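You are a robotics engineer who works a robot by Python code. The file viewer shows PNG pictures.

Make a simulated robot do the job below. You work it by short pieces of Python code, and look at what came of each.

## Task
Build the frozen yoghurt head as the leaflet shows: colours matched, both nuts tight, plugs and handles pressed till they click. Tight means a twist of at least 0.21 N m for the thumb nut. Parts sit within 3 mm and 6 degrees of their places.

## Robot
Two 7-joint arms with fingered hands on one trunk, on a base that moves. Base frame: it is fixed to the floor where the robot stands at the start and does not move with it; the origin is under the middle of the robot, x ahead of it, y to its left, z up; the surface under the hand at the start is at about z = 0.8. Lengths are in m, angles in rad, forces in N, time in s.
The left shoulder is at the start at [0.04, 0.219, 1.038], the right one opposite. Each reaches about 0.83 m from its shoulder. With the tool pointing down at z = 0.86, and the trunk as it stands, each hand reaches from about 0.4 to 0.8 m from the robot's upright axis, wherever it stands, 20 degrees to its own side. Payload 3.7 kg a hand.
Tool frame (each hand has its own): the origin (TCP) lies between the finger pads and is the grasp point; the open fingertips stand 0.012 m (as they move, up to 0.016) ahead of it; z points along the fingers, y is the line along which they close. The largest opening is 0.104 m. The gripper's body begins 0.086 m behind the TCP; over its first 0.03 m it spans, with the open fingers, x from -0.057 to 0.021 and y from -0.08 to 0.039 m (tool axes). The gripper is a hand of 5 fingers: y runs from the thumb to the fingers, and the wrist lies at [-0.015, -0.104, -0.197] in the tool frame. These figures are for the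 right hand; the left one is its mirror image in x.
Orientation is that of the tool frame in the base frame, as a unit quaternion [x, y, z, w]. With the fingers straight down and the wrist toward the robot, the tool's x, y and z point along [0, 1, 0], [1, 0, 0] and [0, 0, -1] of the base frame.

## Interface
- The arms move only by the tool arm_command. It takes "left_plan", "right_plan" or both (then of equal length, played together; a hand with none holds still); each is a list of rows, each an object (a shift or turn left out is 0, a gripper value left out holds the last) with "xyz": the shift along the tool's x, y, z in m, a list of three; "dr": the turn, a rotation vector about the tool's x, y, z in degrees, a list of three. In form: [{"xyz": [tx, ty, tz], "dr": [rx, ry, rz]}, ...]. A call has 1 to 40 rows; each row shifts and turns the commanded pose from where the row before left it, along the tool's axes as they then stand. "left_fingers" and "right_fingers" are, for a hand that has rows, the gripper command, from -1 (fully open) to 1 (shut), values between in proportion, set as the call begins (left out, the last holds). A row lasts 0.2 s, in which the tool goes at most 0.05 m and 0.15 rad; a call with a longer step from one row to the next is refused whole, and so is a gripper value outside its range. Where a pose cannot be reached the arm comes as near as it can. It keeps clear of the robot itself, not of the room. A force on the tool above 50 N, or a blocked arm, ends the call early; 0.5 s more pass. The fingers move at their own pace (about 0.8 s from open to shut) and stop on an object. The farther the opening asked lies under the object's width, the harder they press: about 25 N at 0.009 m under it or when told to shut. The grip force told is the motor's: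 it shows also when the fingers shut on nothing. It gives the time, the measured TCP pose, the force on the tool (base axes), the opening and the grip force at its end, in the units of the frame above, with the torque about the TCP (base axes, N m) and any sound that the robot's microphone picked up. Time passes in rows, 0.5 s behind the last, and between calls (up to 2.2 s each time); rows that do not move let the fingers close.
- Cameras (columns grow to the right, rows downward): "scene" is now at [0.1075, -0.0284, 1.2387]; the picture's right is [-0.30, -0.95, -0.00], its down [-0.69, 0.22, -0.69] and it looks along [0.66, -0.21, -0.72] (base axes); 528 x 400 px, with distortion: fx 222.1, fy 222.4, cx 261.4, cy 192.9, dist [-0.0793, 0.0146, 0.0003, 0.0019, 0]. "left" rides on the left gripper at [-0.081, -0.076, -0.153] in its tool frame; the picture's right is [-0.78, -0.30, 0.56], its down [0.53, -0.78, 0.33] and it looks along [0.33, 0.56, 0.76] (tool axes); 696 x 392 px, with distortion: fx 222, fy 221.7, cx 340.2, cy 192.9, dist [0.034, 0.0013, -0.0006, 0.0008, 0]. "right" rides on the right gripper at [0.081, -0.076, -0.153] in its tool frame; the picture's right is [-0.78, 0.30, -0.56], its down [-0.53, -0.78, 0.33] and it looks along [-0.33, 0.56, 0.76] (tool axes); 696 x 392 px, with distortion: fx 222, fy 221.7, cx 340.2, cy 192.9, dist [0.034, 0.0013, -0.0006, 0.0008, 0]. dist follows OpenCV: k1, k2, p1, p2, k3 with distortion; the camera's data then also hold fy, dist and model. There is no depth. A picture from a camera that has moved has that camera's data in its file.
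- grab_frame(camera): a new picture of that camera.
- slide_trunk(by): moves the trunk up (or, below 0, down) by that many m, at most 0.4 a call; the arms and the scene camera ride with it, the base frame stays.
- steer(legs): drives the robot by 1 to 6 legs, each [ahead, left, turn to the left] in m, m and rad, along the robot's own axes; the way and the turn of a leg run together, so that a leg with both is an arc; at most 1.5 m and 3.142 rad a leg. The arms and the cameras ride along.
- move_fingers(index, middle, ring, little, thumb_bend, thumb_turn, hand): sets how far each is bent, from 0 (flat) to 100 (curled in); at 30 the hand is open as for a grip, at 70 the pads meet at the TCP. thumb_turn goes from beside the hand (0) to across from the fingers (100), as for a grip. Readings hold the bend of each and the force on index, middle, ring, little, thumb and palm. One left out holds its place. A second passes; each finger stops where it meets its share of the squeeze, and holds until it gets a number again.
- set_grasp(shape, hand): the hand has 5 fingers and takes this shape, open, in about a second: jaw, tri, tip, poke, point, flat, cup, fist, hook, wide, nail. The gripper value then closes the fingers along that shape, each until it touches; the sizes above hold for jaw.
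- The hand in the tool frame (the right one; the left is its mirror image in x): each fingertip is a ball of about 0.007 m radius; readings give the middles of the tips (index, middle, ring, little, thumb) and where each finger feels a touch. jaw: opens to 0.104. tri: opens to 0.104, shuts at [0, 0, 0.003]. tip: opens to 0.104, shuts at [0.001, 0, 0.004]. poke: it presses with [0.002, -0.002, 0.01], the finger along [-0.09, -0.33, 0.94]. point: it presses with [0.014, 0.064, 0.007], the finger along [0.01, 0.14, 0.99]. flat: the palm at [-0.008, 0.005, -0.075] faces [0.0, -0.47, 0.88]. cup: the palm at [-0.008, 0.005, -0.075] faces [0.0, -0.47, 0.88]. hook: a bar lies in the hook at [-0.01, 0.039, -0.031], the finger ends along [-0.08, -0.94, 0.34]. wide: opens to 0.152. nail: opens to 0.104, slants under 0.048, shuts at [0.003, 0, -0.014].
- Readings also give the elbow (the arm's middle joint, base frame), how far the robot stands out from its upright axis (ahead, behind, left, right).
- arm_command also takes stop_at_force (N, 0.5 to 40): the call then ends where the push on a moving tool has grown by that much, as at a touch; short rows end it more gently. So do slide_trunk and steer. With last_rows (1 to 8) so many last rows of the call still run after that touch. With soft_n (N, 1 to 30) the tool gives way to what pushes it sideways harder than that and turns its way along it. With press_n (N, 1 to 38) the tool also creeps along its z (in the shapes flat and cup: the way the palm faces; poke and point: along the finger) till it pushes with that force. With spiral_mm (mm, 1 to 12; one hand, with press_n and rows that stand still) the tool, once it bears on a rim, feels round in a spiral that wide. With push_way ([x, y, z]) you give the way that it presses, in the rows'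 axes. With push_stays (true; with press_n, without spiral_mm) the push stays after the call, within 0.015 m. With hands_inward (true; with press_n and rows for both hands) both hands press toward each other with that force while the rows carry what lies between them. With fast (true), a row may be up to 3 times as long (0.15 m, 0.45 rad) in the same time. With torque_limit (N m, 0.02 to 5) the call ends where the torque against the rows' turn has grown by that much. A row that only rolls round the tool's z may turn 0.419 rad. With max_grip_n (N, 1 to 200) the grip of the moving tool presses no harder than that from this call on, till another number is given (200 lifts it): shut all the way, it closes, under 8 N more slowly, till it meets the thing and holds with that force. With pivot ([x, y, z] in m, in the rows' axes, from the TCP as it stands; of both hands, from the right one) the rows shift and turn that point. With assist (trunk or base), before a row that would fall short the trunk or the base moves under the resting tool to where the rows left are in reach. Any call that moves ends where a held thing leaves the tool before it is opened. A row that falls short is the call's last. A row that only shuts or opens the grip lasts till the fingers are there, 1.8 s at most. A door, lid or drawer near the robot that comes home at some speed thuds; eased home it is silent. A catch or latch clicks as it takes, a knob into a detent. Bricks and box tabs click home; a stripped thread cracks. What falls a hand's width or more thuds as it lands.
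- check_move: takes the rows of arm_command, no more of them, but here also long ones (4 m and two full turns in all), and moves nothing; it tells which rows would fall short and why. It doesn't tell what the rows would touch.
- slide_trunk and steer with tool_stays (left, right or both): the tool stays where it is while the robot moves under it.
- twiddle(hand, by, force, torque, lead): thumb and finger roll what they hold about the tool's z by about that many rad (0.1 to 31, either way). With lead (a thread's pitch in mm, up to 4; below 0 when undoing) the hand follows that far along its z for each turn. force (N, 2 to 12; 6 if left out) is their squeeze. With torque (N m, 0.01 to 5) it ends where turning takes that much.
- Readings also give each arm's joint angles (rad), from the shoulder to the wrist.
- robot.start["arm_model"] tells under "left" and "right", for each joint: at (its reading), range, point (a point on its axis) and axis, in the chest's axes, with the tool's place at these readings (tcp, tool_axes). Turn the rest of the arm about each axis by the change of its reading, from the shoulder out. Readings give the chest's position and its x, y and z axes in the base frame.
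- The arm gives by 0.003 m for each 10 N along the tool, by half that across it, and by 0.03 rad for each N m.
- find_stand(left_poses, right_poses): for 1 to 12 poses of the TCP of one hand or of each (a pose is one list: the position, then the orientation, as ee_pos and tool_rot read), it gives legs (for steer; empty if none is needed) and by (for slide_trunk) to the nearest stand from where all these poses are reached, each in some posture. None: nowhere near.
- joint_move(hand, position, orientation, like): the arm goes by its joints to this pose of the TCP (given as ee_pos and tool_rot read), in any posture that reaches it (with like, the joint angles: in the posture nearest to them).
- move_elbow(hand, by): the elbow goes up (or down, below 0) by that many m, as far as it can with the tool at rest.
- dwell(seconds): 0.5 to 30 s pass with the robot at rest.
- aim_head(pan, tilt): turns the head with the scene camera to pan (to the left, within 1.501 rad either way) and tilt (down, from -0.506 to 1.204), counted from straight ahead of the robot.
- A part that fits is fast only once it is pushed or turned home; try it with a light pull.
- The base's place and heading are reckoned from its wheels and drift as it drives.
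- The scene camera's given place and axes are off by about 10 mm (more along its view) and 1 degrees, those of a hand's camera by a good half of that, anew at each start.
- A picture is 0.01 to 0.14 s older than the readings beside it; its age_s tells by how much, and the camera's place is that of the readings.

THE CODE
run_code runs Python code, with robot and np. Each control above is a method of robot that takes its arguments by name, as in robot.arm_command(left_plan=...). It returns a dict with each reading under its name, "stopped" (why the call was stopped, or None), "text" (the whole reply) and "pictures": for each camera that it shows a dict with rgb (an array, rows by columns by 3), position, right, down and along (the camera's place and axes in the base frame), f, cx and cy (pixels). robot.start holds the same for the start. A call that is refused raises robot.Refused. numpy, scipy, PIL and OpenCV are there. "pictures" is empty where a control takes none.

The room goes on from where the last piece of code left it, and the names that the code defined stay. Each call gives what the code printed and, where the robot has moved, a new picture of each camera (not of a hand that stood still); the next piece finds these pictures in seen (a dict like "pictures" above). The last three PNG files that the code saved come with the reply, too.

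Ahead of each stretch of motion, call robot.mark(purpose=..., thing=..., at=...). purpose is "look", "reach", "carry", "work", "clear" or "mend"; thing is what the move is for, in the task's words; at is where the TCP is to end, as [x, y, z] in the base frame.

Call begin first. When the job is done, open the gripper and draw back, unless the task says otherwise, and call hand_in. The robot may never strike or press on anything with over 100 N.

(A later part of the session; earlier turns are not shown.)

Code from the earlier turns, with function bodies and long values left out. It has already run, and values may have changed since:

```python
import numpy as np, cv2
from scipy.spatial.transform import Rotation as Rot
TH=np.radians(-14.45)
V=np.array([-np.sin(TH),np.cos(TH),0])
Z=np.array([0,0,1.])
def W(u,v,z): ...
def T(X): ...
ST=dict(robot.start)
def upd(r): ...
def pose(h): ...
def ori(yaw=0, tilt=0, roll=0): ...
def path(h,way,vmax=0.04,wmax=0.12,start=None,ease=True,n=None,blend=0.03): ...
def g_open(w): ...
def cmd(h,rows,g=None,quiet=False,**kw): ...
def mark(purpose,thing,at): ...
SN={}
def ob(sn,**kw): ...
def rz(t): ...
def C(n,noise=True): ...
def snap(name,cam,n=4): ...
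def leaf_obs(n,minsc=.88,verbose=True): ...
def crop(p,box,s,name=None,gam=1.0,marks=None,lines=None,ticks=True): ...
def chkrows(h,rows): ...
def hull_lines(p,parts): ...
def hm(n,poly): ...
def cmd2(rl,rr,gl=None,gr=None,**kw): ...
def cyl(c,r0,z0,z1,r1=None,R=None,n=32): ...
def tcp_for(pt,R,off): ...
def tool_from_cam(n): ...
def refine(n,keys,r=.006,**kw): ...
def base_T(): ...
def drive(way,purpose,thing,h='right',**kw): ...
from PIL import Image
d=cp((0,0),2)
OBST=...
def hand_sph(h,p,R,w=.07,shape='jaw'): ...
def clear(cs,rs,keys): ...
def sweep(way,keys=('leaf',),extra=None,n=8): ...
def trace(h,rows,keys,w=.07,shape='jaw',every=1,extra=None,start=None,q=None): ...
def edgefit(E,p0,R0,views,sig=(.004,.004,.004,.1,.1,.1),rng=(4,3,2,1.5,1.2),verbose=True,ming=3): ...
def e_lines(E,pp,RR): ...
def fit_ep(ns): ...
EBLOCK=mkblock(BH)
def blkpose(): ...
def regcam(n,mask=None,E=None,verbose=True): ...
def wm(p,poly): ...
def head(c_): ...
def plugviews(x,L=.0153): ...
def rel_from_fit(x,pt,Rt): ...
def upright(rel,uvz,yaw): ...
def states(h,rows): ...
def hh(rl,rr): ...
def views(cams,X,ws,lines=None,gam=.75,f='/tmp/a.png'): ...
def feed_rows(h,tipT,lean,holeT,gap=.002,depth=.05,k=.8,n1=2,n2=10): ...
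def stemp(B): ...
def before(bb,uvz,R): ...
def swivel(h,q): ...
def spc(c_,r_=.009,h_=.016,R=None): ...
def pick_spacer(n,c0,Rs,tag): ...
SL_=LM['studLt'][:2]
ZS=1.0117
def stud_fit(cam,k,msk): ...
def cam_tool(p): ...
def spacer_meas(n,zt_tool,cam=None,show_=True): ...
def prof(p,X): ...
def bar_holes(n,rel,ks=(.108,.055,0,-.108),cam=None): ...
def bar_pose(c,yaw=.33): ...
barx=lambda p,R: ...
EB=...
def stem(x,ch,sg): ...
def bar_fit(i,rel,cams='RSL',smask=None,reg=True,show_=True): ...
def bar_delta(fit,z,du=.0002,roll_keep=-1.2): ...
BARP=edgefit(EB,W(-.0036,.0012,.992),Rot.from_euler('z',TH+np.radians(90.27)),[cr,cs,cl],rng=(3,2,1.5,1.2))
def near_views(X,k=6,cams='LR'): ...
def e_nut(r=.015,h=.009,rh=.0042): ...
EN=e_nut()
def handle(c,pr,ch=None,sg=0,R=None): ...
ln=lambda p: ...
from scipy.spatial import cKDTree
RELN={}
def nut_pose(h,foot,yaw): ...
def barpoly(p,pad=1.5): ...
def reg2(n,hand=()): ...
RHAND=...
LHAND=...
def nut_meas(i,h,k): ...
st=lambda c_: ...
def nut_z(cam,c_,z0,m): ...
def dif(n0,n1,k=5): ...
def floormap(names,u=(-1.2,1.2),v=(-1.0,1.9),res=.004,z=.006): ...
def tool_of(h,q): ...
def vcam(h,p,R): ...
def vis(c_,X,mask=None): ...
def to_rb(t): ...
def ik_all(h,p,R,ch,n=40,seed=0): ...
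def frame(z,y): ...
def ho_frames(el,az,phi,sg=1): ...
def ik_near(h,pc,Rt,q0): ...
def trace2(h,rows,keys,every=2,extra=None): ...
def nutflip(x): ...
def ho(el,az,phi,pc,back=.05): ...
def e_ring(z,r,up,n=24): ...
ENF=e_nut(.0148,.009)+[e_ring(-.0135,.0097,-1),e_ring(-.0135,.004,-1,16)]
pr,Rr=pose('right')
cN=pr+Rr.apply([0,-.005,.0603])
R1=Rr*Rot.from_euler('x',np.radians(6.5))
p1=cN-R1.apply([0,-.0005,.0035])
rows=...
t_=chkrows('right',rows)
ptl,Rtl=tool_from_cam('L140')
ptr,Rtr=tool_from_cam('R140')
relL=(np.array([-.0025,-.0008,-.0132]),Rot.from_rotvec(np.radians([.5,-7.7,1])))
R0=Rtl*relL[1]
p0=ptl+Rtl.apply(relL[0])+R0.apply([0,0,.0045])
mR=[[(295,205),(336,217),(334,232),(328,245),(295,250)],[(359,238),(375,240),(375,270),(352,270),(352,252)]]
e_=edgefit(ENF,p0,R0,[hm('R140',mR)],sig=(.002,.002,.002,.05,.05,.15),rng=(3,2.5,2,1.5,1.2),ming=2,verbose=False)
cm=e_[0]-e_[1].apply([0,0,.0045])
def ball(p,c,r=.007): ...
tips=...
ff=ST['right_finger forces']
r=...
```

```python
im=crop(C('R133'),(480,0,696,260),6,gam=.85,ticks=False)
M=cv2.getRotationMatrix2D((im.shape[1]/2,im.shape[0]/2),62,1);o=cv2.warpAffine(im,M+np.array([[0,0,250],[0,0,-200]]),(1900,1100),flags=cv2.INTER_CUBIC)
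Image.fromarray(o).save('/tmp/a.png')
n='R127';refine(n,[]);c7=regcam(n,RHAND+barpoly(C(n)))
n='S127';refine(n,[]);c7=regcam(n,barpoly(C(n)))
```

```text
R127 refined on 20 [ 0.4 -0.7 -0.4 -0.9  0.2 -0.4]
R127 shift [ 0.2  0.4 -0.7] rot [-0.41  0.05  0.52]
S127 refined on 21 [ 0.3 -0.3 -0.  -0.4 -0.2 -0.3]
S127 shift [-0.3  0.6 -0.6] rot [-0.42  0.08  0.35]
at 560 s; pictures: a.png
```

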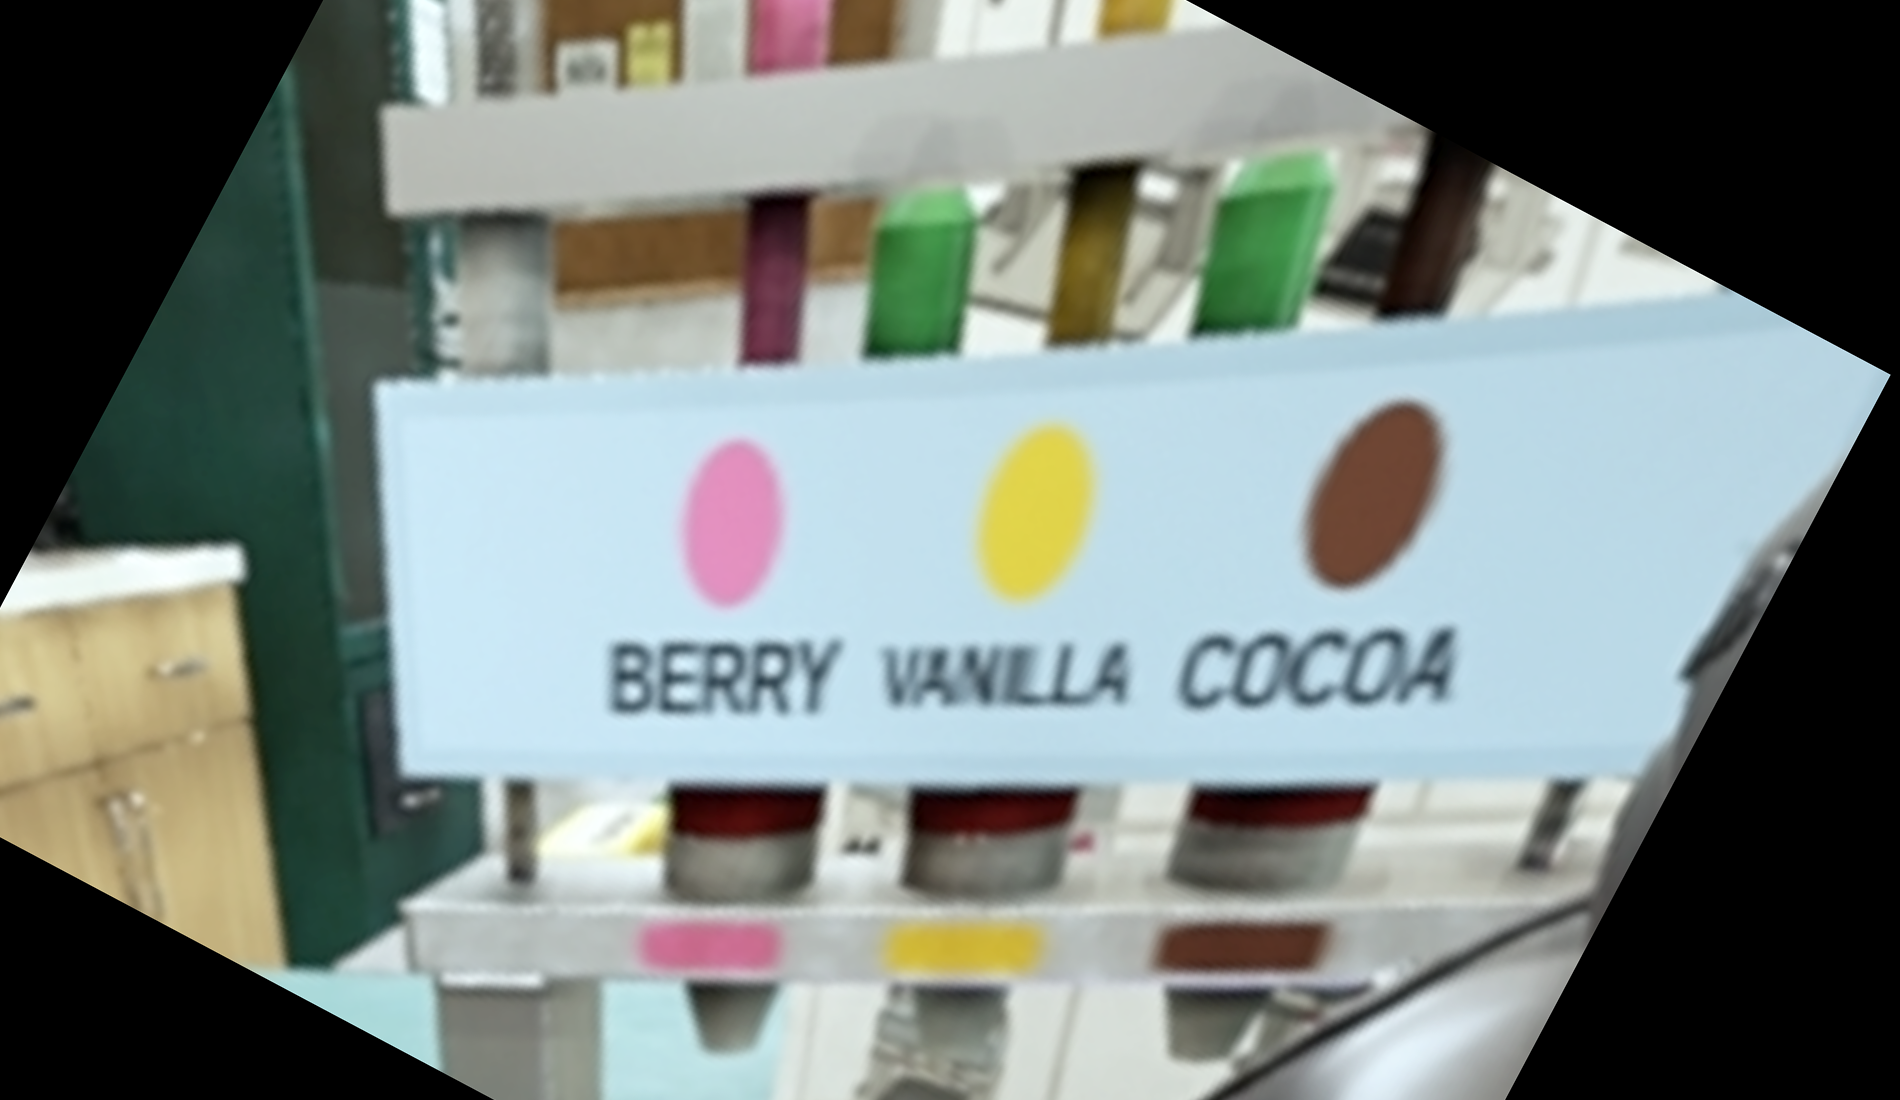

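```python
BB6=(-.48,.03,0)
RELN['right']=(np.array([-.0005,-.0018,-.0021]),Rot.from_euler('x',np.pi))
NH=.0133
pE,RE=nut_pose('right',(SL_[0]-.005,SL_[1],1.055),10);w_r=before(BB6,T(pE),RE)
w_l=before(BB6,(-.09,.39,1.09),ori(0))
pl,Rl=pose('left');pr,Rr=pose('right')
rl=path('left',[(pl-Rl.apply([0,0,.07]),Rl),w_l],vmax=.04,wmax=.135,blend=.03)
rr=[{}]*3+path('right',[w_r],n=len(rl)-3)
print(len(rl),robot.check_move(left_plan=rl,right_plan=rr)['text'][:150].replace('\n',' '));hh(rl,rr)
trace2('left',rl,('chair',),4);trace2('right',rr,('table','block','bar'),6)
```

```text
20 every row is in reach left fingertips at the last pose, as now bent (base frame): [[-0.112, 0.494, 1.104], [-0.144, 0.483, 1.137], [-0.156, 0.495, 1.1
hand to hand [0.01 0.02 0.03 0.05 0.06 0.07 0.09 0.1  0.11 0.12 0.14 0.15 0.17 0.16 0.14 0.12 0.11 0.1  0.09 0.09]
0 [ 0.74  0.86 -0.67  1.93  2.02 -0.93  2.08] 0.0 [ 0.2   0.45 -0.15] {'chair': (0.247, 34)}
4 [ 0.8   1.   -0.58  1.82  2.08 -1.26  1.78] 0.0 [ 0.18  0.48 -0.11] {'chair': (0.239, 34)}
8 [ 1.04  1.05 -0.6   1.78  1.93 -1.58  1.54] 0.0 [ 0.19  0.49 -0.07] {'chair': (0.27, 34)}
12 [ 1.43  1.19 -0.91  1.83  1.83 -1.66  1.2 ] 0.0 [ 0.17  0.51 -0.01] {'chair': (0.297, 34)}
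16 [ 1.76  1.32 -1.15  1.97  1.67 -1.66  0.87] 0.0 [0.13 0.52 0.03] {'chair': (0.3, 34)}
19 [ 1.8   1.42 -1.12  2.08  1.54 -1.63  0.64] 0.0 [0.1  0.53 0.02] {'chair': (0.282, 34)}
min clearance 0.227 end [ 1.8   1.42 -1.12  2.08  1.54 -1.63  0.64]
0 [ 1.34  0.81 -1.44  2.11 -2.51  0.35 -1.13] 0.0 [ 0.27 -0.43 -0.05] {'table': (0.191, 34), 'block': (0.153, 34), 'bar': (0.155, 34)}
6 [ 1.65  0.73 -1.59  2.09 -2.23  0.56 -1.28] 0.0 [ 0.29 -0.41  0.02] {'table': (0.261, 34), 'block': (0.179, 34), 'bar': (0.173, 34)}
12 [ 1.97  0.48 -1.68  1.93 -1.85  0.93 -1.54] 0.0 [ 0.31 -0.35  0.11] {'table': (0.319, 22), 'block': (0.262, 34), 'bar': (0.251, 34)}
18 [ 2.14  0.17 -1.72  1.63 -1.64  1.28 -1.78] 0.0 [ 0.31 -0.25  0.17] {'table': (0.347, 18), 'block': (0.353, 34), 'bar': (0.343, 34)}
19 [ 2.15  0.14 -1.72  1.6  -1.63  1.31 -1.8 ] 0.0 [ 0.31 -0.24  0.17] {'table': (0.348, 18), 'block': (0.36, 34), 'bar': (0.351, 34)}
min clearance 0.153 end [ 2.15  0.14 -1.72  1.6  -1.63  1.31 -1.8 ]
at 560 s; pictures: scene
```

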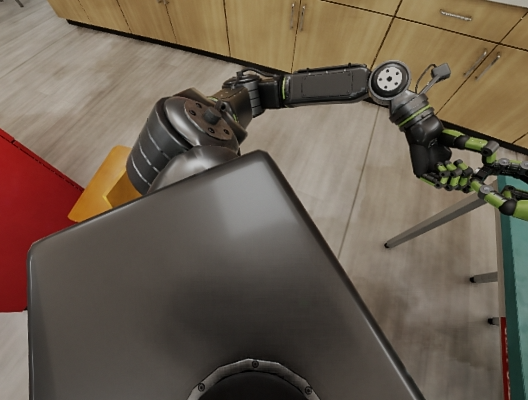

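```python
mark('carry','thumb nut',w_r[0])
r=cmd2(rl,rr);print(r.get('right_touch'))
snap('R143','right')
sweep([BB6],('stems','bar','leaf','chair'),n=4)
if ST['right_grip_width']>.02 and not r['stopped']:
    r=upd(robot.aim_head(pan=0.05,tilt=0.78))
    r=drive([BB6],'carry','thumb nut')
    for c_,n in(('right','R'),('left','L'),('scene','S')): snap(n+'144',c_)
    Image.fromarray(cv2.resize(C('S144')['rgb'],None,fx=2,fy=2,interpolation=cv2.INTER_CUBIC)).save('/tmp/b.png')
    Image.fromarray(np.hstack([crop(C(n),(300,190,390,285),7,gam=.6) for n in('R142','R143','R144')])).save('/tmp/a.png')
```

```text
left T [-0.7293  0.3636  1.0894] F [-0.6, -0.6, 0.4] M [-0.01, 0.0, 0.03] w 0.0421 gf 0.1 ff [0.0, 0.0, 0.0, 0.1, 0.1, 0.1]
right T [-0.4586  0.2516  1.0672] F [0.1, 0.5, -0.4] M [-0.01, -0.02, 0.01] w 0.0236 gf 6.9 ff [3.9, 3.6, 0.1, 0.1, 5.7, 0.1]
stopped: None | time: 565.1 | left joints allow a turn about the tool's z of: [1.92, -2.269] | right joints allow a turn about the tool's z of: [1.222, -0.873]
[[0.0057, 0.0117, 0.0047], [-0.0049, 0.0125, 0.0041], None, None, [0.0002, -0.0165, 0.0025]]
[-0.66 -0.1 ] 38 True [{'stems': (0.642, 10), 'bar': (0.612, 16), 'leaf': (0.8, 15), 'chair': (0.379, 38)}, {'stems': (0.322, 38), 'bar': (0.302, 26), 'leaf': (0.511, 24), 'chair': (0.812, 10)}]
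[-0.61 -0.04] 25 True [{'stems': (0.54, 16), 'bar': (0.491, 16), 'leaf': (0.683, 15), 'chair': (0.534, 38)}, {'stems': (0.225, 24), 'bar': (0.192, 24), 'leaf': (0.406, 26), 'chair': (0.92, 10)}]
[-0.55  0.  ] 13 True [{'stems': (0.429, 16), 'bar': (0.374, 16), 'leaf': (0.559, 16), 'chair': (0.706, 38)}, {'stems': (0.117, 24), 'bar': (0.093, 21), 'leaf': (0.297, 26), 'chair': (1.009, 37)}]
[-0.48  0.03] 0 True [{'stems': (0.327, 15), 'bar': (0.269, 15), 'leaf': (0.423, 16), 'chair': (0.88, 38)}, {'stems': (0.043, 21), 'bar': (0.059, 18), 'leaf': (0.203, 26), 'chair': (1.04, 38)}]
[[ 0.288  0.086 -0.883]]
left T [-0.1059  0.3888  1.0912] F [-0.7, 0.9, -0.6] M [0.02, 0.01, -0.01] w 0.0421 gf 0.1 ff [0.1, 0.0, 0.1, 0.0, 0.0, 0.0]
right T [-0.0158  0.1095  1.0677] F [-0.1, 0.3, -0.4] M [0.0, -0.02, -0.02] w 0.0232 gf 6.9 ff [2.6, 2.4, 0.1, 0.0, 5.1, 0.0]
stopped: None | time: 569.6
base [-0.4881  0.0253] 0.9650068341598385 [0.529, 0.38, 0.601, 0.299]
at 570 s; pictures: scene, right, left, b.png, a.png
```

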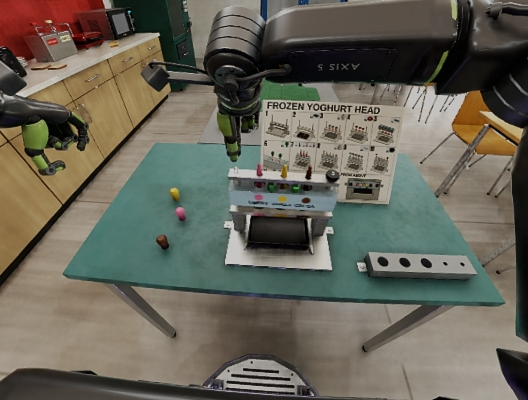

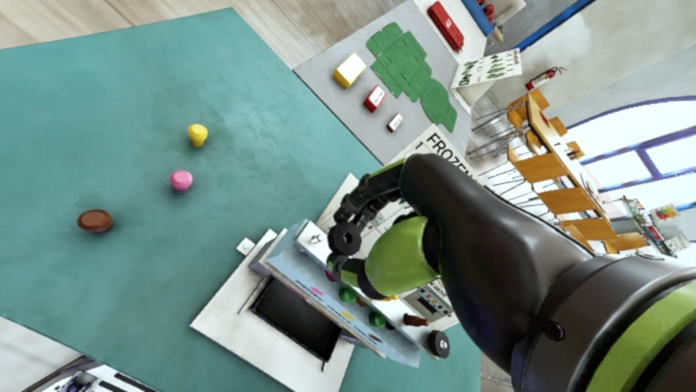

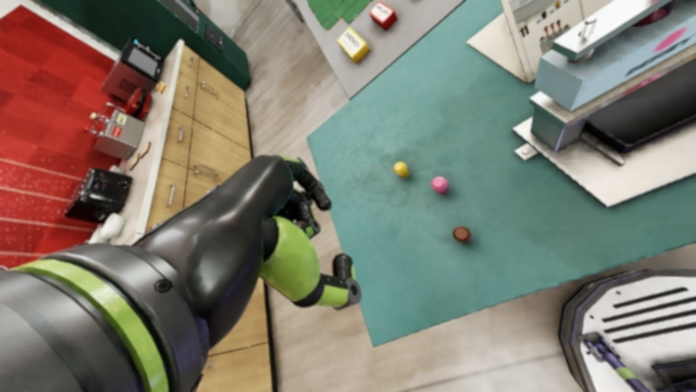

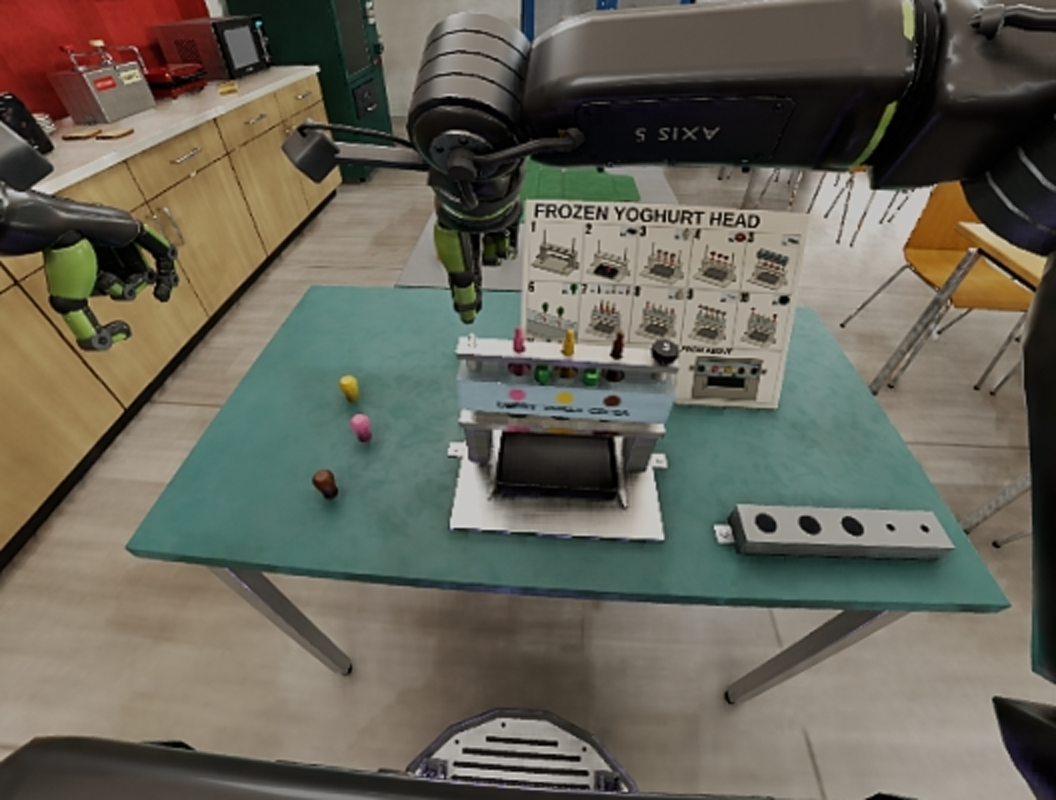

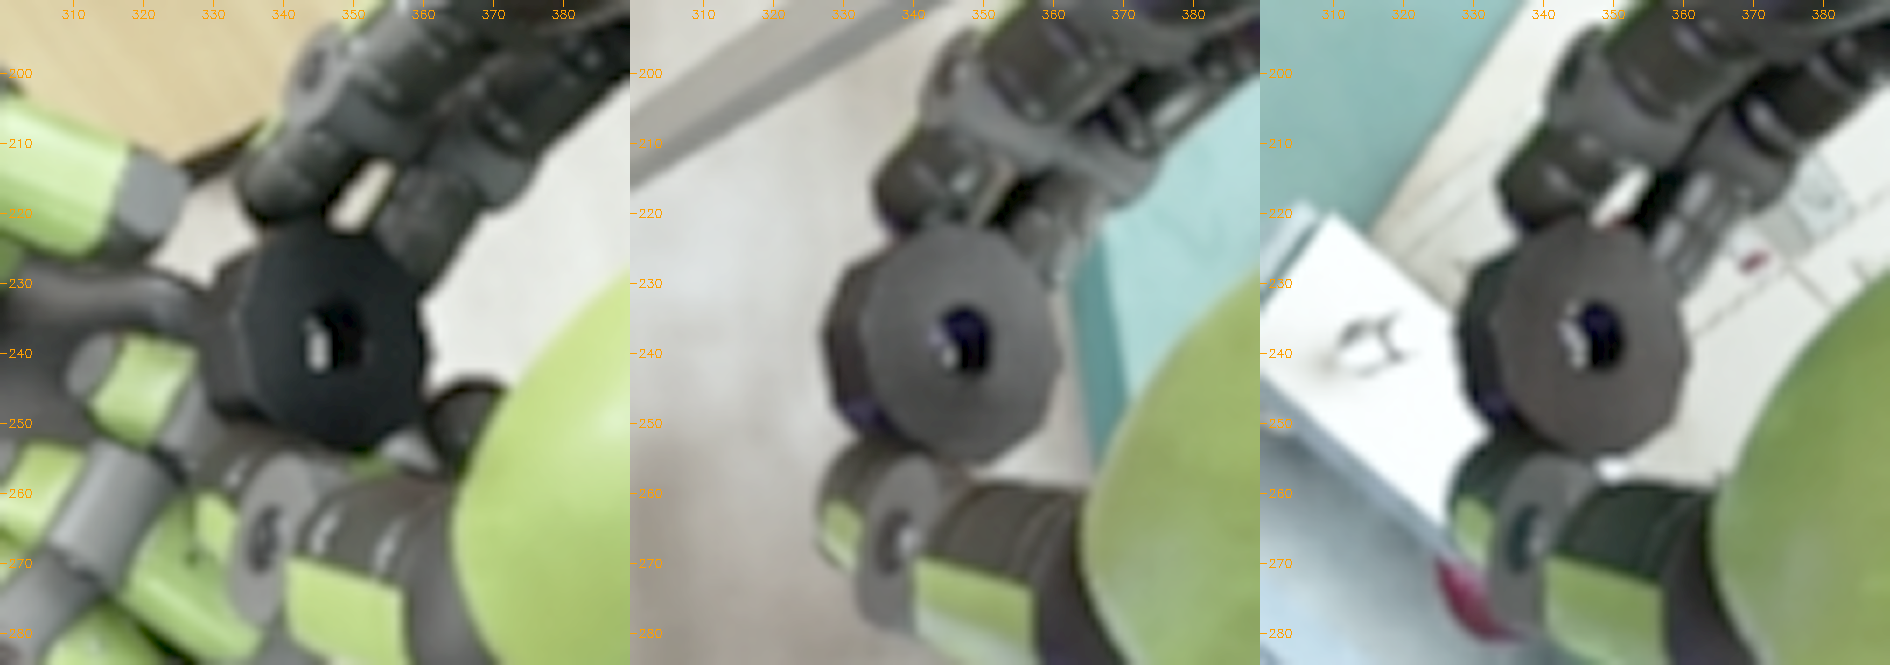

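```python
ob('S144',baseFL=d(449,529),baseFR=d(664,540),leafTL=d(524,198),leafBR=d(778,408))
ob('R144',baseFL=(190.5,326));ob('L144',baseFL=(608,207))
fit_ep(['S144','R144','L144']);leaf_obs('S144');fit_ep(['S144','R144','L144']);leaf_obs('S144');leaf_obs('L144');fit_ep(['S144','R144','L144'])
b=base_T();print(b[:2],np.degrees(b[2]),T(pose('right')[0]))
refine('S144',[])
def tilt_fit(names,masks):
    vs=[wm(C(n),m+barpoly(C(n))) for n,m in zip(names,masks)];pp,RR=blkpose()
    pb=edgefit(EBLOCK,pp,RR,vs,sig=(.002,.002,.003,.03,.01,.01),rng=(3,2,1.5,1.2))
    pr_=edgefit(EB,*BARP,[wm(C(n),m) for n,m in zip(names,masks)],sig=(.002,.002,.003,.03,.03,.03),rng=(3,2,1.5,1.2))
    print('block top at studs L,R',[round(T(pb[0]+pb[1].apply([0,s_,.05]))[2],4) for s_ in(.1078,-.1078)],'bar top L,R',[round(T(pr_[0]+pr_[1].apply([s_,0,0]))[2],4) for s_ in(.1078,-.1078)]);return pb,pr_
E0=[[(0,0),(1,0),(1,1)]]
print('before');tilt_fit(['S120','R120'],[E0,RHAND])
print('after');tilt_fit(['S127','R127'],[E0,RHAND])
print('now');pb,pr_=tilt_fit(['S144','R144','L144'],[E0,RHAND,LHAND])
```

```text
epoch [ 0.4751 -0.0592 -0.256 ] rms 0.7726715394921669 [('R144', 'baseFL', array([-1.6,  0.3]))]
S144 leaflet patches 19
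epoch [ 0.475  -0.0596 -0.2577] rms 0.3956664991077631 []
S144 leaflet patches 19
L144 leaflet patches 0
epoch [ 0.475  -0.0596 -0.2577] rms 0.395110764092612 []
[-0.4884  0.0262] 0.72794885156274 [-0.0158  0.1085  1.0677]
S144 refined on 23 [ 0.9 -0.2 -0.5  0.3  0.2 -0.2]
before
pos [-0.0043  0.0019  0.9159] rot(u,v,z) deg [-0.19  0.09  0.13] sd [0.06 0.07 0.11] [0.08 0.08 0.03] pts 441 inl 407
pos [-0.0034  0.0022  0.9938] rot(u,v,z) deg [-0.85 -0.69 90.21] sd [0.06 0.06 0.1 ] [0.09 0.25 0.04] pts 545 inl 476
block top at studs L,R [np.float64(0.9655), np.float64(0.9663)] bar top L,R [np.float64(0.9936), np.float64(0.994)]
after
pos [-0.0045  0.0019  0.9173] rot(u,v,z) deg [ 0.98  0.1  -0.02] sd [0.15 0.12 0.19] [0.12 0.13 0.09] pts 400 inl 360
pos [-0.0032  0.0015  0.9951] rot(u,v,z) deg [-1.34 -2.93 90.14] sd [0.17 0.08 0.16] [0.15 0.3  0.13] pts 463 inl 385
block top at studs L,R [np.float64(0.9691), np.float64(0.9654)] bar top L,R [np.float64(0.997), np.float64(0.9932)]
now
pos [-0.0033  0.0016  0.9167] rot(u,v,z) deg [1.13 0.11 0.17] sd [0.08 0.12 0.16] [0.08 0.11 0.04] pts 507 inl 434
pos [-0.0025  0.0009  0.9947] rot(u,v,z) deg [-0.72 -2.45 90.64] sd [0.08 0.12 0.13] [0.11 0.36 0.05] pts 517 inl 416
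block top at studs L,R [np.float64(0.9688), np.float64(0.9645)] bar top L,R [np.float64(0.9967), np.float64(0.9926)]
at 570 s; pictures: none, as the robot has not moved
```

```python
def reg3(n,hand,pb,pr_,verbose=True):
    global BARP
    keep=BARP;BARP=pr_;p=hm(n,list(hand)+barpoly(C(n)));BARP=keep
    c0=pb[0]+pb[1].apply(Z*.05);Ec=[(P_-[0,0,.05],t,ns) for P_,t,ns in EBLOCK]
    p1,R1=edgefit(Ec,c0,pb[1],[p],sig=(.001,.001,.0007,.002,.002,.002),rng=(2.5,1.5,1.2),verbose=False)
    D=pb[1]*R1.inv();q=dict(p);q.pop('mask',None);q['position']=c0+D.apply(p['position']-p1)
    for k in('right','down','along'): q[k]=D.apply(p[k])
    if verbose: print(n,'shift',np.round((T(c0)-T(p1))*1000,1),'rot',np.round(np.degrees(D.as_rotvec()),2))
    return q
PB=(W(-.0040,.0018,.9172),Rot.from_euler('z',TH)*Rot.from_rotvec(np.radians([1.08,.1,.12])));PR=pr_
TRIR=[[(330,205),(375,195),(372,222),(361,234),(352,223),(337,226)],[(324,262),(332,251),(345,253),(366,258),(380,215),(440,215),(440,300),(330,290)]]
def nut_meas2(n,rel):
    cam=reg3(n,RHAND,PB,PR);pt,Rt=cam_tool(cam);R0=Rt*rel[1]
    o=[]
    for ph in(0,12,24):
        e_=edgefit(e_nut(.0148),pt+Rt.apply(rel[0]),R0*Rot.from_euler('z',np.radians(ph)),[wm(cam,TRIR)],sig=(.002,.002,.0006,.08,.08,.2),rng=(3,2,1.5,1.2),ming=1.5,verbose=False)
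        foot=T(e_[0]+e_[1].apply([0,0,-NH]));ax=rz(-TH)@e_[1].apply(Z);print('top',np.round(T(e_[0]),4),'foot',np.round(foot,4),'axis',np.round(np.degrees(ax[:2]),1),'in tool',np.round(Rt.inv().apply(e_[0]-pt),4));o.append((e_,foot,ax))
    return cam,o
cam,o=nut_meas2('R144',RELN['right'])
views([cam],W(SL_[0],SL_[1],1.035),(40,),lambda p:e_lines(EN,*o[1][0])+hull_lines(p,[(cyl((*SL_,0),.004,.997,ZS),)]),gam=.6)
```

```text
R144 shift [-0.6 -0.2 -0.2] rot [ 0.01 -0.04 -0.02]
top [-0.0175  0.1083  1.0707] foot [-0.017   0.1083  1.0574] axis [-2.1 -0.1] in tool [-0.0004 -0.0017 -0.0026]
top [-0.0175  0.1082  1.0707] foot [-0.017   0.1085  1.0574] axis [-2.  -1.1] in tool [-0.0004 -0.0017 -0.0026]
top [-0.0175  0.1082  1.0707] foot [-0.017   0.1085  1.0574] axis [-2.  -1.2] in tool [-0.0004 -0.0017 -0.0026]
origin 291 193 scale 8;
at 570 s; pictures: a.png
```

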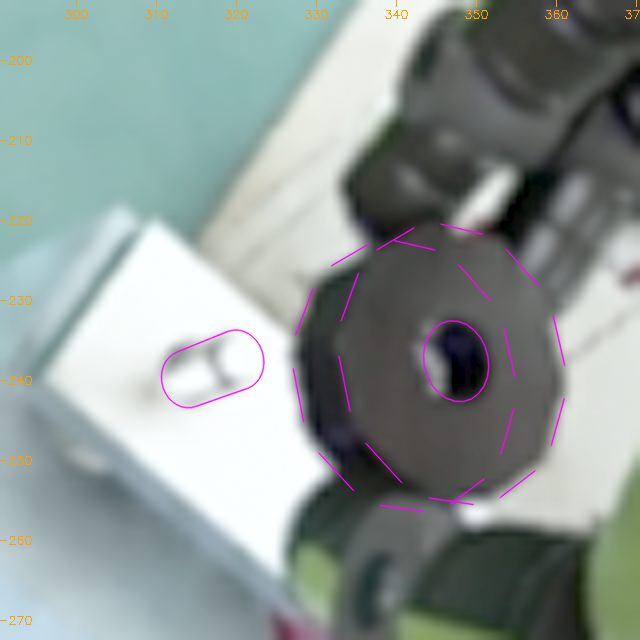

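```python
RELN['right']=(np.array([-.0004,-.0017,-.0026]),Rot.from_euler('x',np.pi))
rows,z0=feed_rows('right',np.array([-.0170,.1084,1.0574]),(.014,-.035),np.array([-.0042,.1090,ZS]),gap=.022,depth=-.007,k=.7,n1=2,n2=2)
p,R=states('right',rows)[-1];cs,rs=hand_sph('right',p-Z*.018,R,.04,'tri');print(clear(cs,rs,('stems','bar')))
mark('carry','thumb nut',p-Z*.018)
r=cmd('right',rows)
snap('R145','right');snap('S145','scene')
cam,o=nut_meas2('R145',RELN['right'])
views([cam,C('S145')],W(SL_[0],SL_[1],1.015),(30,18),lambda p:e_lines(EN,*o[1][0])+hull_lines(p,[(cyl((*SL_,0),.004,.997,ZS),)]),gam=.6)
```

```text
{'stems': (0.024, 21), 'bar': (0.008, 15)}
right T [0.0004 0.109  1.0312] F [0.0, -0.5, -1.1] M [0.04, 0.0, -0.06] w 0.0232 gf 7.3 ff [2.6, 2.2, 0.1, 0.1, 5.2, 0.0]
stopped: None | time: 571.5 | right joints allow a turn about the tool's z of: [1.222, -0.873]
R145 shift [-0.3 -0.7 -1.1] rot [ 0.   -0.   -0.03]
top [-0.0021  0.1085  1.0325] foot [-0.002   0.1086  1.0192] axis [-0.  -0.1] in tool [-0.0003 -0.0018 -0.003 ]
top [-0.0021  0.1086  1.0325] foot [-0.0021  0.1088  1.0192] axis [ 0.  -0.8] in tool [-0.0002 -0.0018 -0.003 ]
top [-0.0021  0.1086  1.0325] foot [-0.0021  0.1088  1.0192] axis [ 0.  -0.8] in tool [-0.0002 -0.0018 -0.003 ]
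origin 304 212 scale 10; origin 217 148 scale 17;
at 571 s; pictures: scene, right, a.png
```

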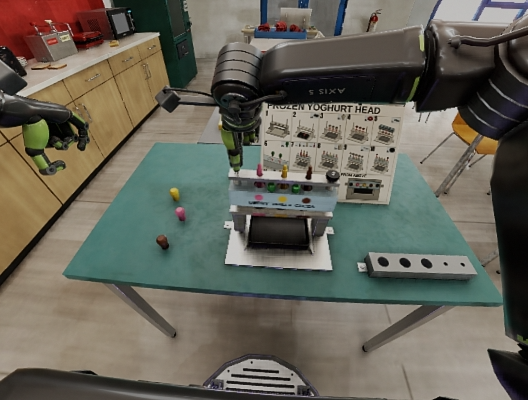

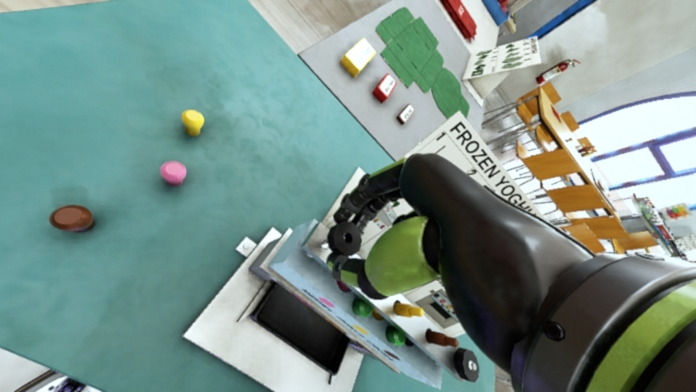

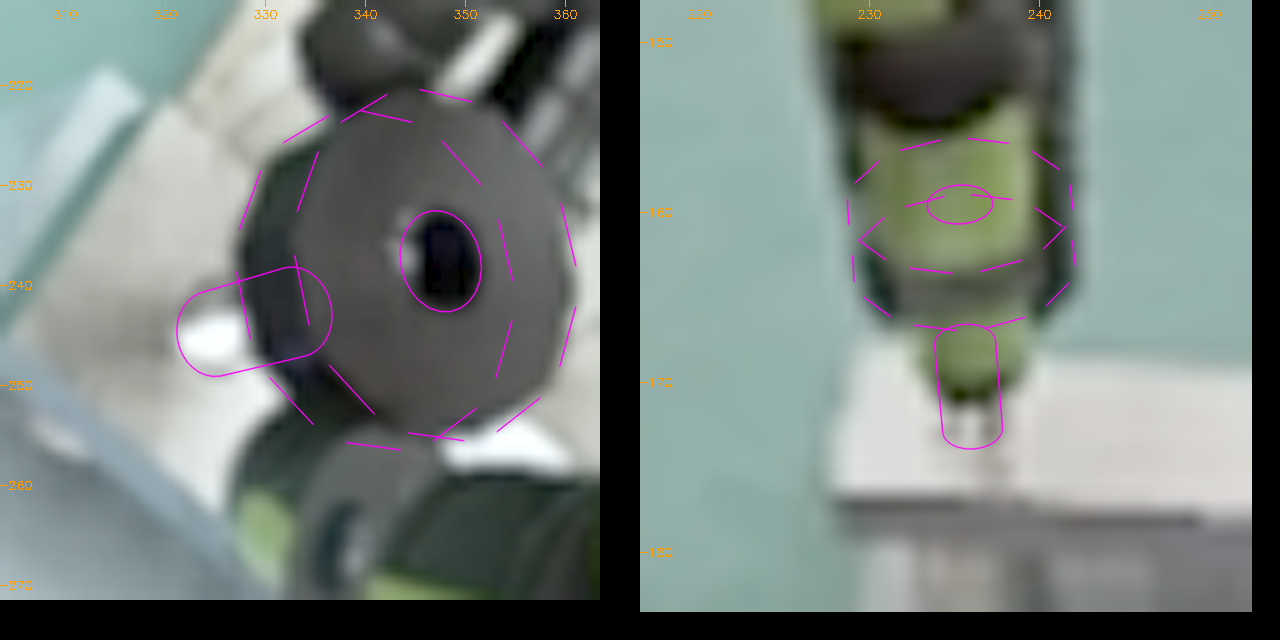

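```python
rows,z0=feed_rows('right',np.array([-.0021,.1087,1.0192]),(0,0),np.array([-.0041,.1091,ZS]),gap=.003,depth=.0145,n1=2,n2=9)
r=cmd('right',rows,stop_at_force=3.0)
print('below stud top by',(z0-pose('right')[0][2])*1000,r.get('heard'),r.get('right_touch'))
snap('R146','right');snap('S146','scene');snap('L146','left')
cam,o=nut_meas2('R146',RELN['right'])
views([cam,C('L146')],W(SL_[0],SL_[1],1.008),(30,40),None,gam=.6)
```

```text
right T [-0.0036  0.1112  1.0114] F [0.8, 0.3, 2.7] M [-0.03, 0.02, 0.0] w 0.0236 gf 8.4 ff [3.7, 3.3, 0.1, 0.0, 6.6, 0.0]
stopped: stopped in row 11 (right hand): the force on the tool changed by as much as was asked; the commanded pose now lies on the row's line, as far along as the tool got | time: 574.2 | right joints allow a turn about the tool's z of: [1.222, -0.873] | stopped in row 11 (right hand): the force on the tool changed by as much as was asked; the commanded pose now lies on the row's line, as far along as the tool got
below stud top by 12.299999999999756 None [[0.0059, 0.0114, 0.0043], [-0.0066, 0.0122, 0.0036], None, None, [0.0, -0.0161, 0.0019]]
R146 shift [ 0.5 -0.2  0.5] rot [0.06 0.01 0.01]
top [-0.0057  0.1092  1.0141] foot [-0.0069  0.1105  1.0009] axis [ 5.  -5.7] in tool [-0.0006 -0.0031 -0.0024]
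top [-0.0041  0.1093  1.0144] foot [-0.004   0.1093  1.0011] axis [-0.6  0.1] in tool [-0.0008 -0.0015 -0.0028]
top [-0.0041  0.1093  1.0144] foot [-0.004   0.1093  1.0011] axis [-0.5  0.1] in tool [-0.0008 -0.0015 -0.0028]
origin 314 208 scale 10; origin 553 0 scale 8;
at 574 s; pictures: scene, right, a.png
```

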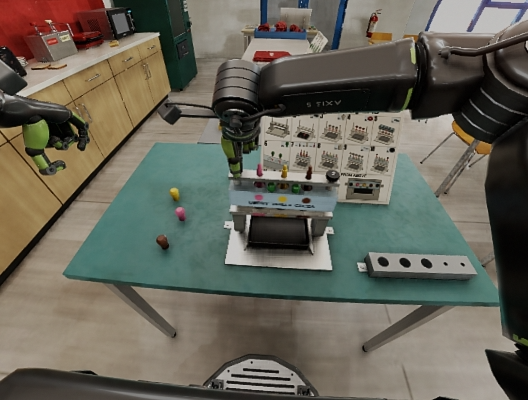

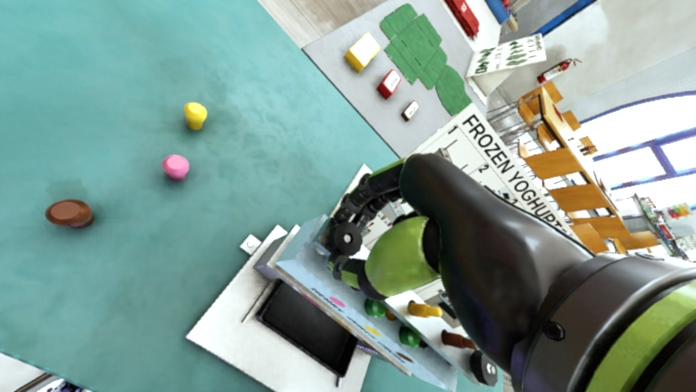

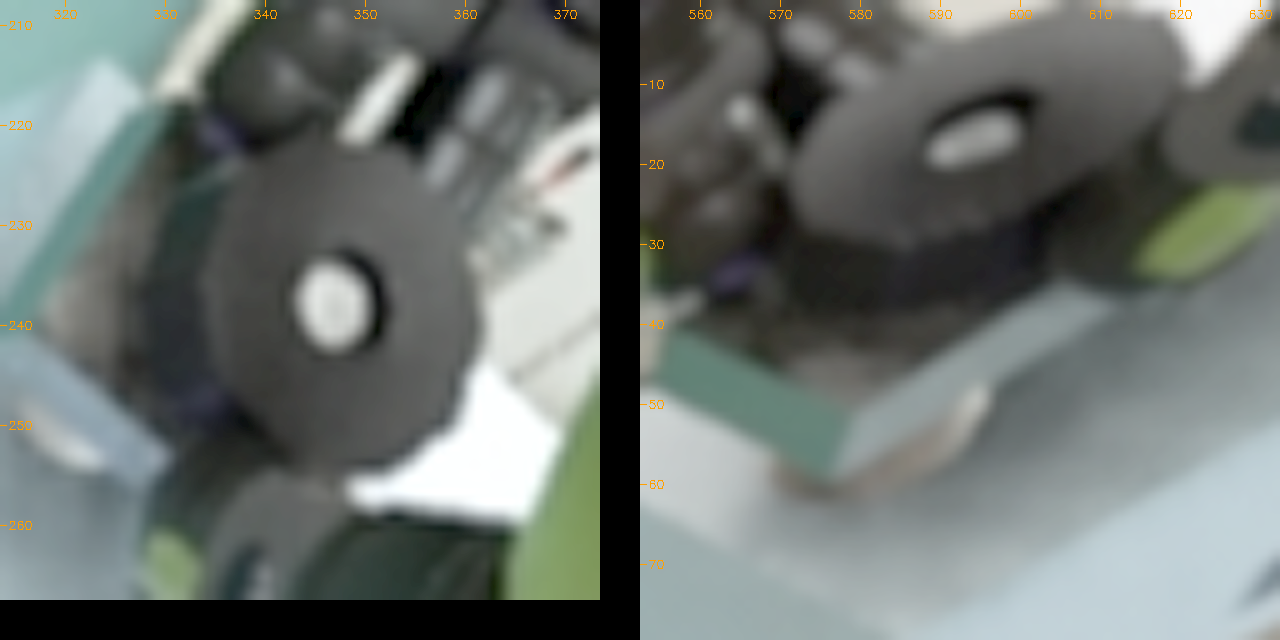

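```python
NRp=np.array([-.0030,-.1068]);NLp=np.array([-.0041,.1091])
OBST['nuts']=cKDTree(np.concatenate([[T(q) for q in cyl((*c_,0),.015,z,z,n=20)] for c_,zs in((NRp,(.999,1.0075)),(NLp,(1.006,1.0145))) for z in zs]))
p,R=pose('right');R1=ori(-52);g1=tcp_for((*NRp,1.012),R1,[-.0004,-.001,0])
rr=[{}]*2+path('right',[(p+Z*.045,R),(g1+Z*.045,R1),(g1,R1)],vmax=.035,wmax=.13,blend=.02);print(len(rr))
RL1=ori(-5);g2=tcp_for((*NLp,1.030),RL1,[-.0005,-.0007,0])
rl=[{}]*6+path('left',[(g2+Z*.04+V*.03,RL1),(g2,RL1)],n=len(rr)-6,blend=.03)
print(robot.check_move(left_plan=rl,right_plan=rr)['text'][:80]);hh(rl,rr)
trace('right',rr,('stems','nuts','bar'),w=.046,shape='tri',every=1)
s_=states('right',rr)[-1]
for y1 in(45,55,65):
    rows=path('right',[(g1,ori(y1))],start=s_,wmax=.14,ease=False);print(y1,chkrows('right',rr+rows)[:90].replace('\n',' '))
```

```text
14
every row is in reach
left fingertips at the last pose, as now bent (base frame)
hand to hand [ 0.11  0.11  0.11  0.1   0.12  0.14  0.14  0.12  0.11  0.09  0.06  0.03  0.01 -0.01]
0 [-0.004  0.111  1.011] [ 2.11  0.11 -1.84  1.62 -1.66  1.19 -1.75] e 0.000 {'stems': (0.025, 22), 'nuts': (0.007, 12), 'bar': (0.009, 15)}
1 [-0.004  0.111  1.011] [ 2.11  0.11 -1.84  1.62 -1.66  1.19 -1.75] e 0.000 {'stems': (0.025, 22), 'nuts': (0.007, 12), 'bar': (0.009, 15)}
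2 [-0.004  0.111  1.029] [ 2.13  0.12 -1.82  1.6  -1.63  1.21 -1.79] e 0.000 {'stems': (0.036, 21), 'nuts': (0.01, 12), 'bar': (0.023, 15)}
3 [-0.004  0.104  1.053] [ 2.17  0.13 -1.8   1.58 -1.58  1.26 -1.81] e 0.000 {'stems': (0.046, 12), 'nuts': (0.027, 15), 'bar': (0.046, 15)}
4 [-0.003  0.08   1.056] [ 2.19  0.17 -1.8   1.62 -1.59  1.33 -1.7 ] e 0.000 {'stems': (0.032, 18), 'nuts': (0.033, 15), 'bar': (0.05, 15)}
5 [-0.003  0.054  1.057] [ 2.2   0.21 -1.81  1.66 -1.6   1.4  -1.59] e 0.000 {'stems': (0.03, 15), 'nuts': (0.048, 15), 'bar': (0.05, 18)}
6 [-0.003  0.028  1.057] [ 2.21  0.24 -1.83  1.69 -1.6   1.46 -1.49] e 0.000 {'stems': (0.028, 18), 'nuts': (0.067, 12), 'bar': (0.05, 18)}
7 [-0.003  0.002  1.057] [ 2.22  0.28 -1.84  1.72 -1.59  1.52 -1.4 ] e 0.000 {'stems': (0.03, 12), 'nuts': (0.081, 18), 'bar': (0.05, 18)}
8 [-0.003 -0.024  1.057] [ 2.23  0.31 -1.86  1.73 -1.58  1.58 -1.31] e 0.000 {'stems': (0.025, 18), 'nuts': (0.058, 18), 'bar': (0.049, 18)}
9 [-0.002 -0.05   1.057] [ 2.24  0.34 -1.89  1.74 -1.57  1.64 -1.23] e 0.000 {'stems': (0.029, 18), 'nuts': (0.041, 18), 'bar': (0.049, 18)}
10 [-0.002 -0.076  1.057] [ 2.25  0.37 -1.91  1.75 -1.55  1.69 -1.15] e 0.000 {'stems': (0.025, 12), 'nuts': (0.035, 18), 'bar': (0.049, 18)}
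11 [-0.002 -0.101  1.054] [ 2.25  0.4  -1.94  1.75 -1.53  1.73 -1.08] e 0.000 {'stems': (0.028, 12), 'nuts': (0.034, 18), 'bar': (0.046, 18)}
12 [-0.002 -0.107  1.029] [ 2.22  0.42 -1.97  1.78 -1.56  1.71 -1.02] e 0.000 {'stems': (0.023, 12), 'nuts': (0.015, 12), 'bar': (0.024, 12)}
13 [-0.002 -0.107  1.012] [ 2.19  0.42 -1.99  1.8  -1.58  1.69 -0.98] e 0.000 {'stems': (0.018, 13), 'nuts': (0.006, 12), 'bar': (0.007, 12)}
45 every row is in reach right fingertips at the last pose, as now bent (base frame): [[0.454
55 right hand would fall short: row 28 (row 28: joint 7 at its end (1 is at the shoulder); sh
65 right hand would fall short: row 28, 29 (row 28: joint 7 at its end (1 is at the shoulder)
at 574 s; pictures: scene
```

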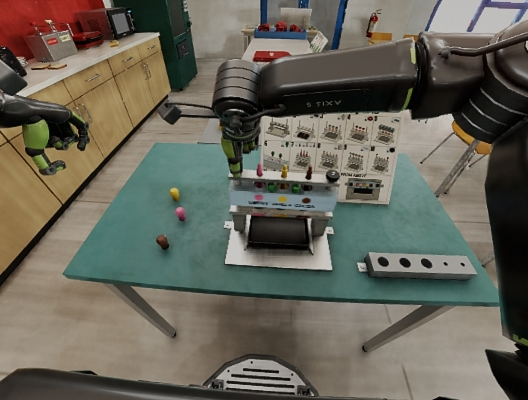

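```python
import inspect
print(pose('right'),pose('left'))
print(len(rr),len(rl))
```

```text
(array([0.4999, 0.0488, 1.0114]), Rotation.from_matrix(array([[ 0.0721,  0.9971, -0.0241],
                            [ 0.9974, -0.0721, -0.0005],
                            [-0.0023, -0.024 , -0.9997]]))) (array([0.4754, 0.3417, 1.0915]), Rotation.from_matrix(array([[ 0.2414,  0.9704, -0.0032],
                            [ 0.9704, -0.2414, -0.0025],
                            [-0.0032, -0.0025, -1.    ]])))
14 14
at 574 s; pictures: none, as the robot has not moved
```

```python
snap('s147','scene');snap('r147','right')
a=crop(SN['s147'],(140,60,420,280),4,'/tmp/a.png',gam=.85)
b=crop(SN['r147'],(150,0,600,392),2,'/tmp/b.png',gam=.8)
print({k:ST[k] for k in ST if k.startswith('right_')})
print(list(OBST.keys()))
print(NRp,NLp)
```

```text
/tmp/a.png origin 140 60 scale 4
/tmp/b.png origin 150 0 scale 2
{'right_ee_pos': [0.4999, 0.0488, 1.0114], 'right_tool_rot': [0.732, 0.681, -0.009, -0.008], 'right_force': [0.8, 0.3, 2.7], 'right_moment': [-0.03, 0.02, 0.0], 'right_grip_width': 0.0236, 'right_gripper_force': 8.4, 'right_shape': 'tri', 'right_bend': [64.0, 63.0, 100.0, 100.0, 58.0, 100.0], 'right_finger forces': [3.7, 3.3, 0.1, 0.0, 6.6, 0.0], 'right_fingertips': [[0.0096, 0.0149, 0.0034], [-0.009, 0.0151, 0.0039], [-0.0246, -0.0039, -0.0644], [-0.0374, -0.0054, -0.0711], [-0.0003, -0.0203, 0.0016]], 'right_joint angles': [2.108, 0.113, -1.841, 1.623, -1.663, 1.196, -1.751], 'right_elbow': [0.2599, -0.2184, 1.261], 'right_mean force': [0.19, 0.46, -0.07], 'right_touch': [[0.0059, 0.0114, 0.0043], [-0.0066, 0.0122, 0.0036], None, None, [0.0, -0.0161, 0.0019]]}
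['leaf', 'studs', 'block0', 'table', 'box', 'held', 'block', 'yel', 'plugs', 'stems', 'brown', 'stems12', 'left', 'handles', 'bar', 'chair', 'nuts']
[-0.003  -0.1068] [-0.0041  0.1091]
at 574 s; pictures: a.png, b.png
```

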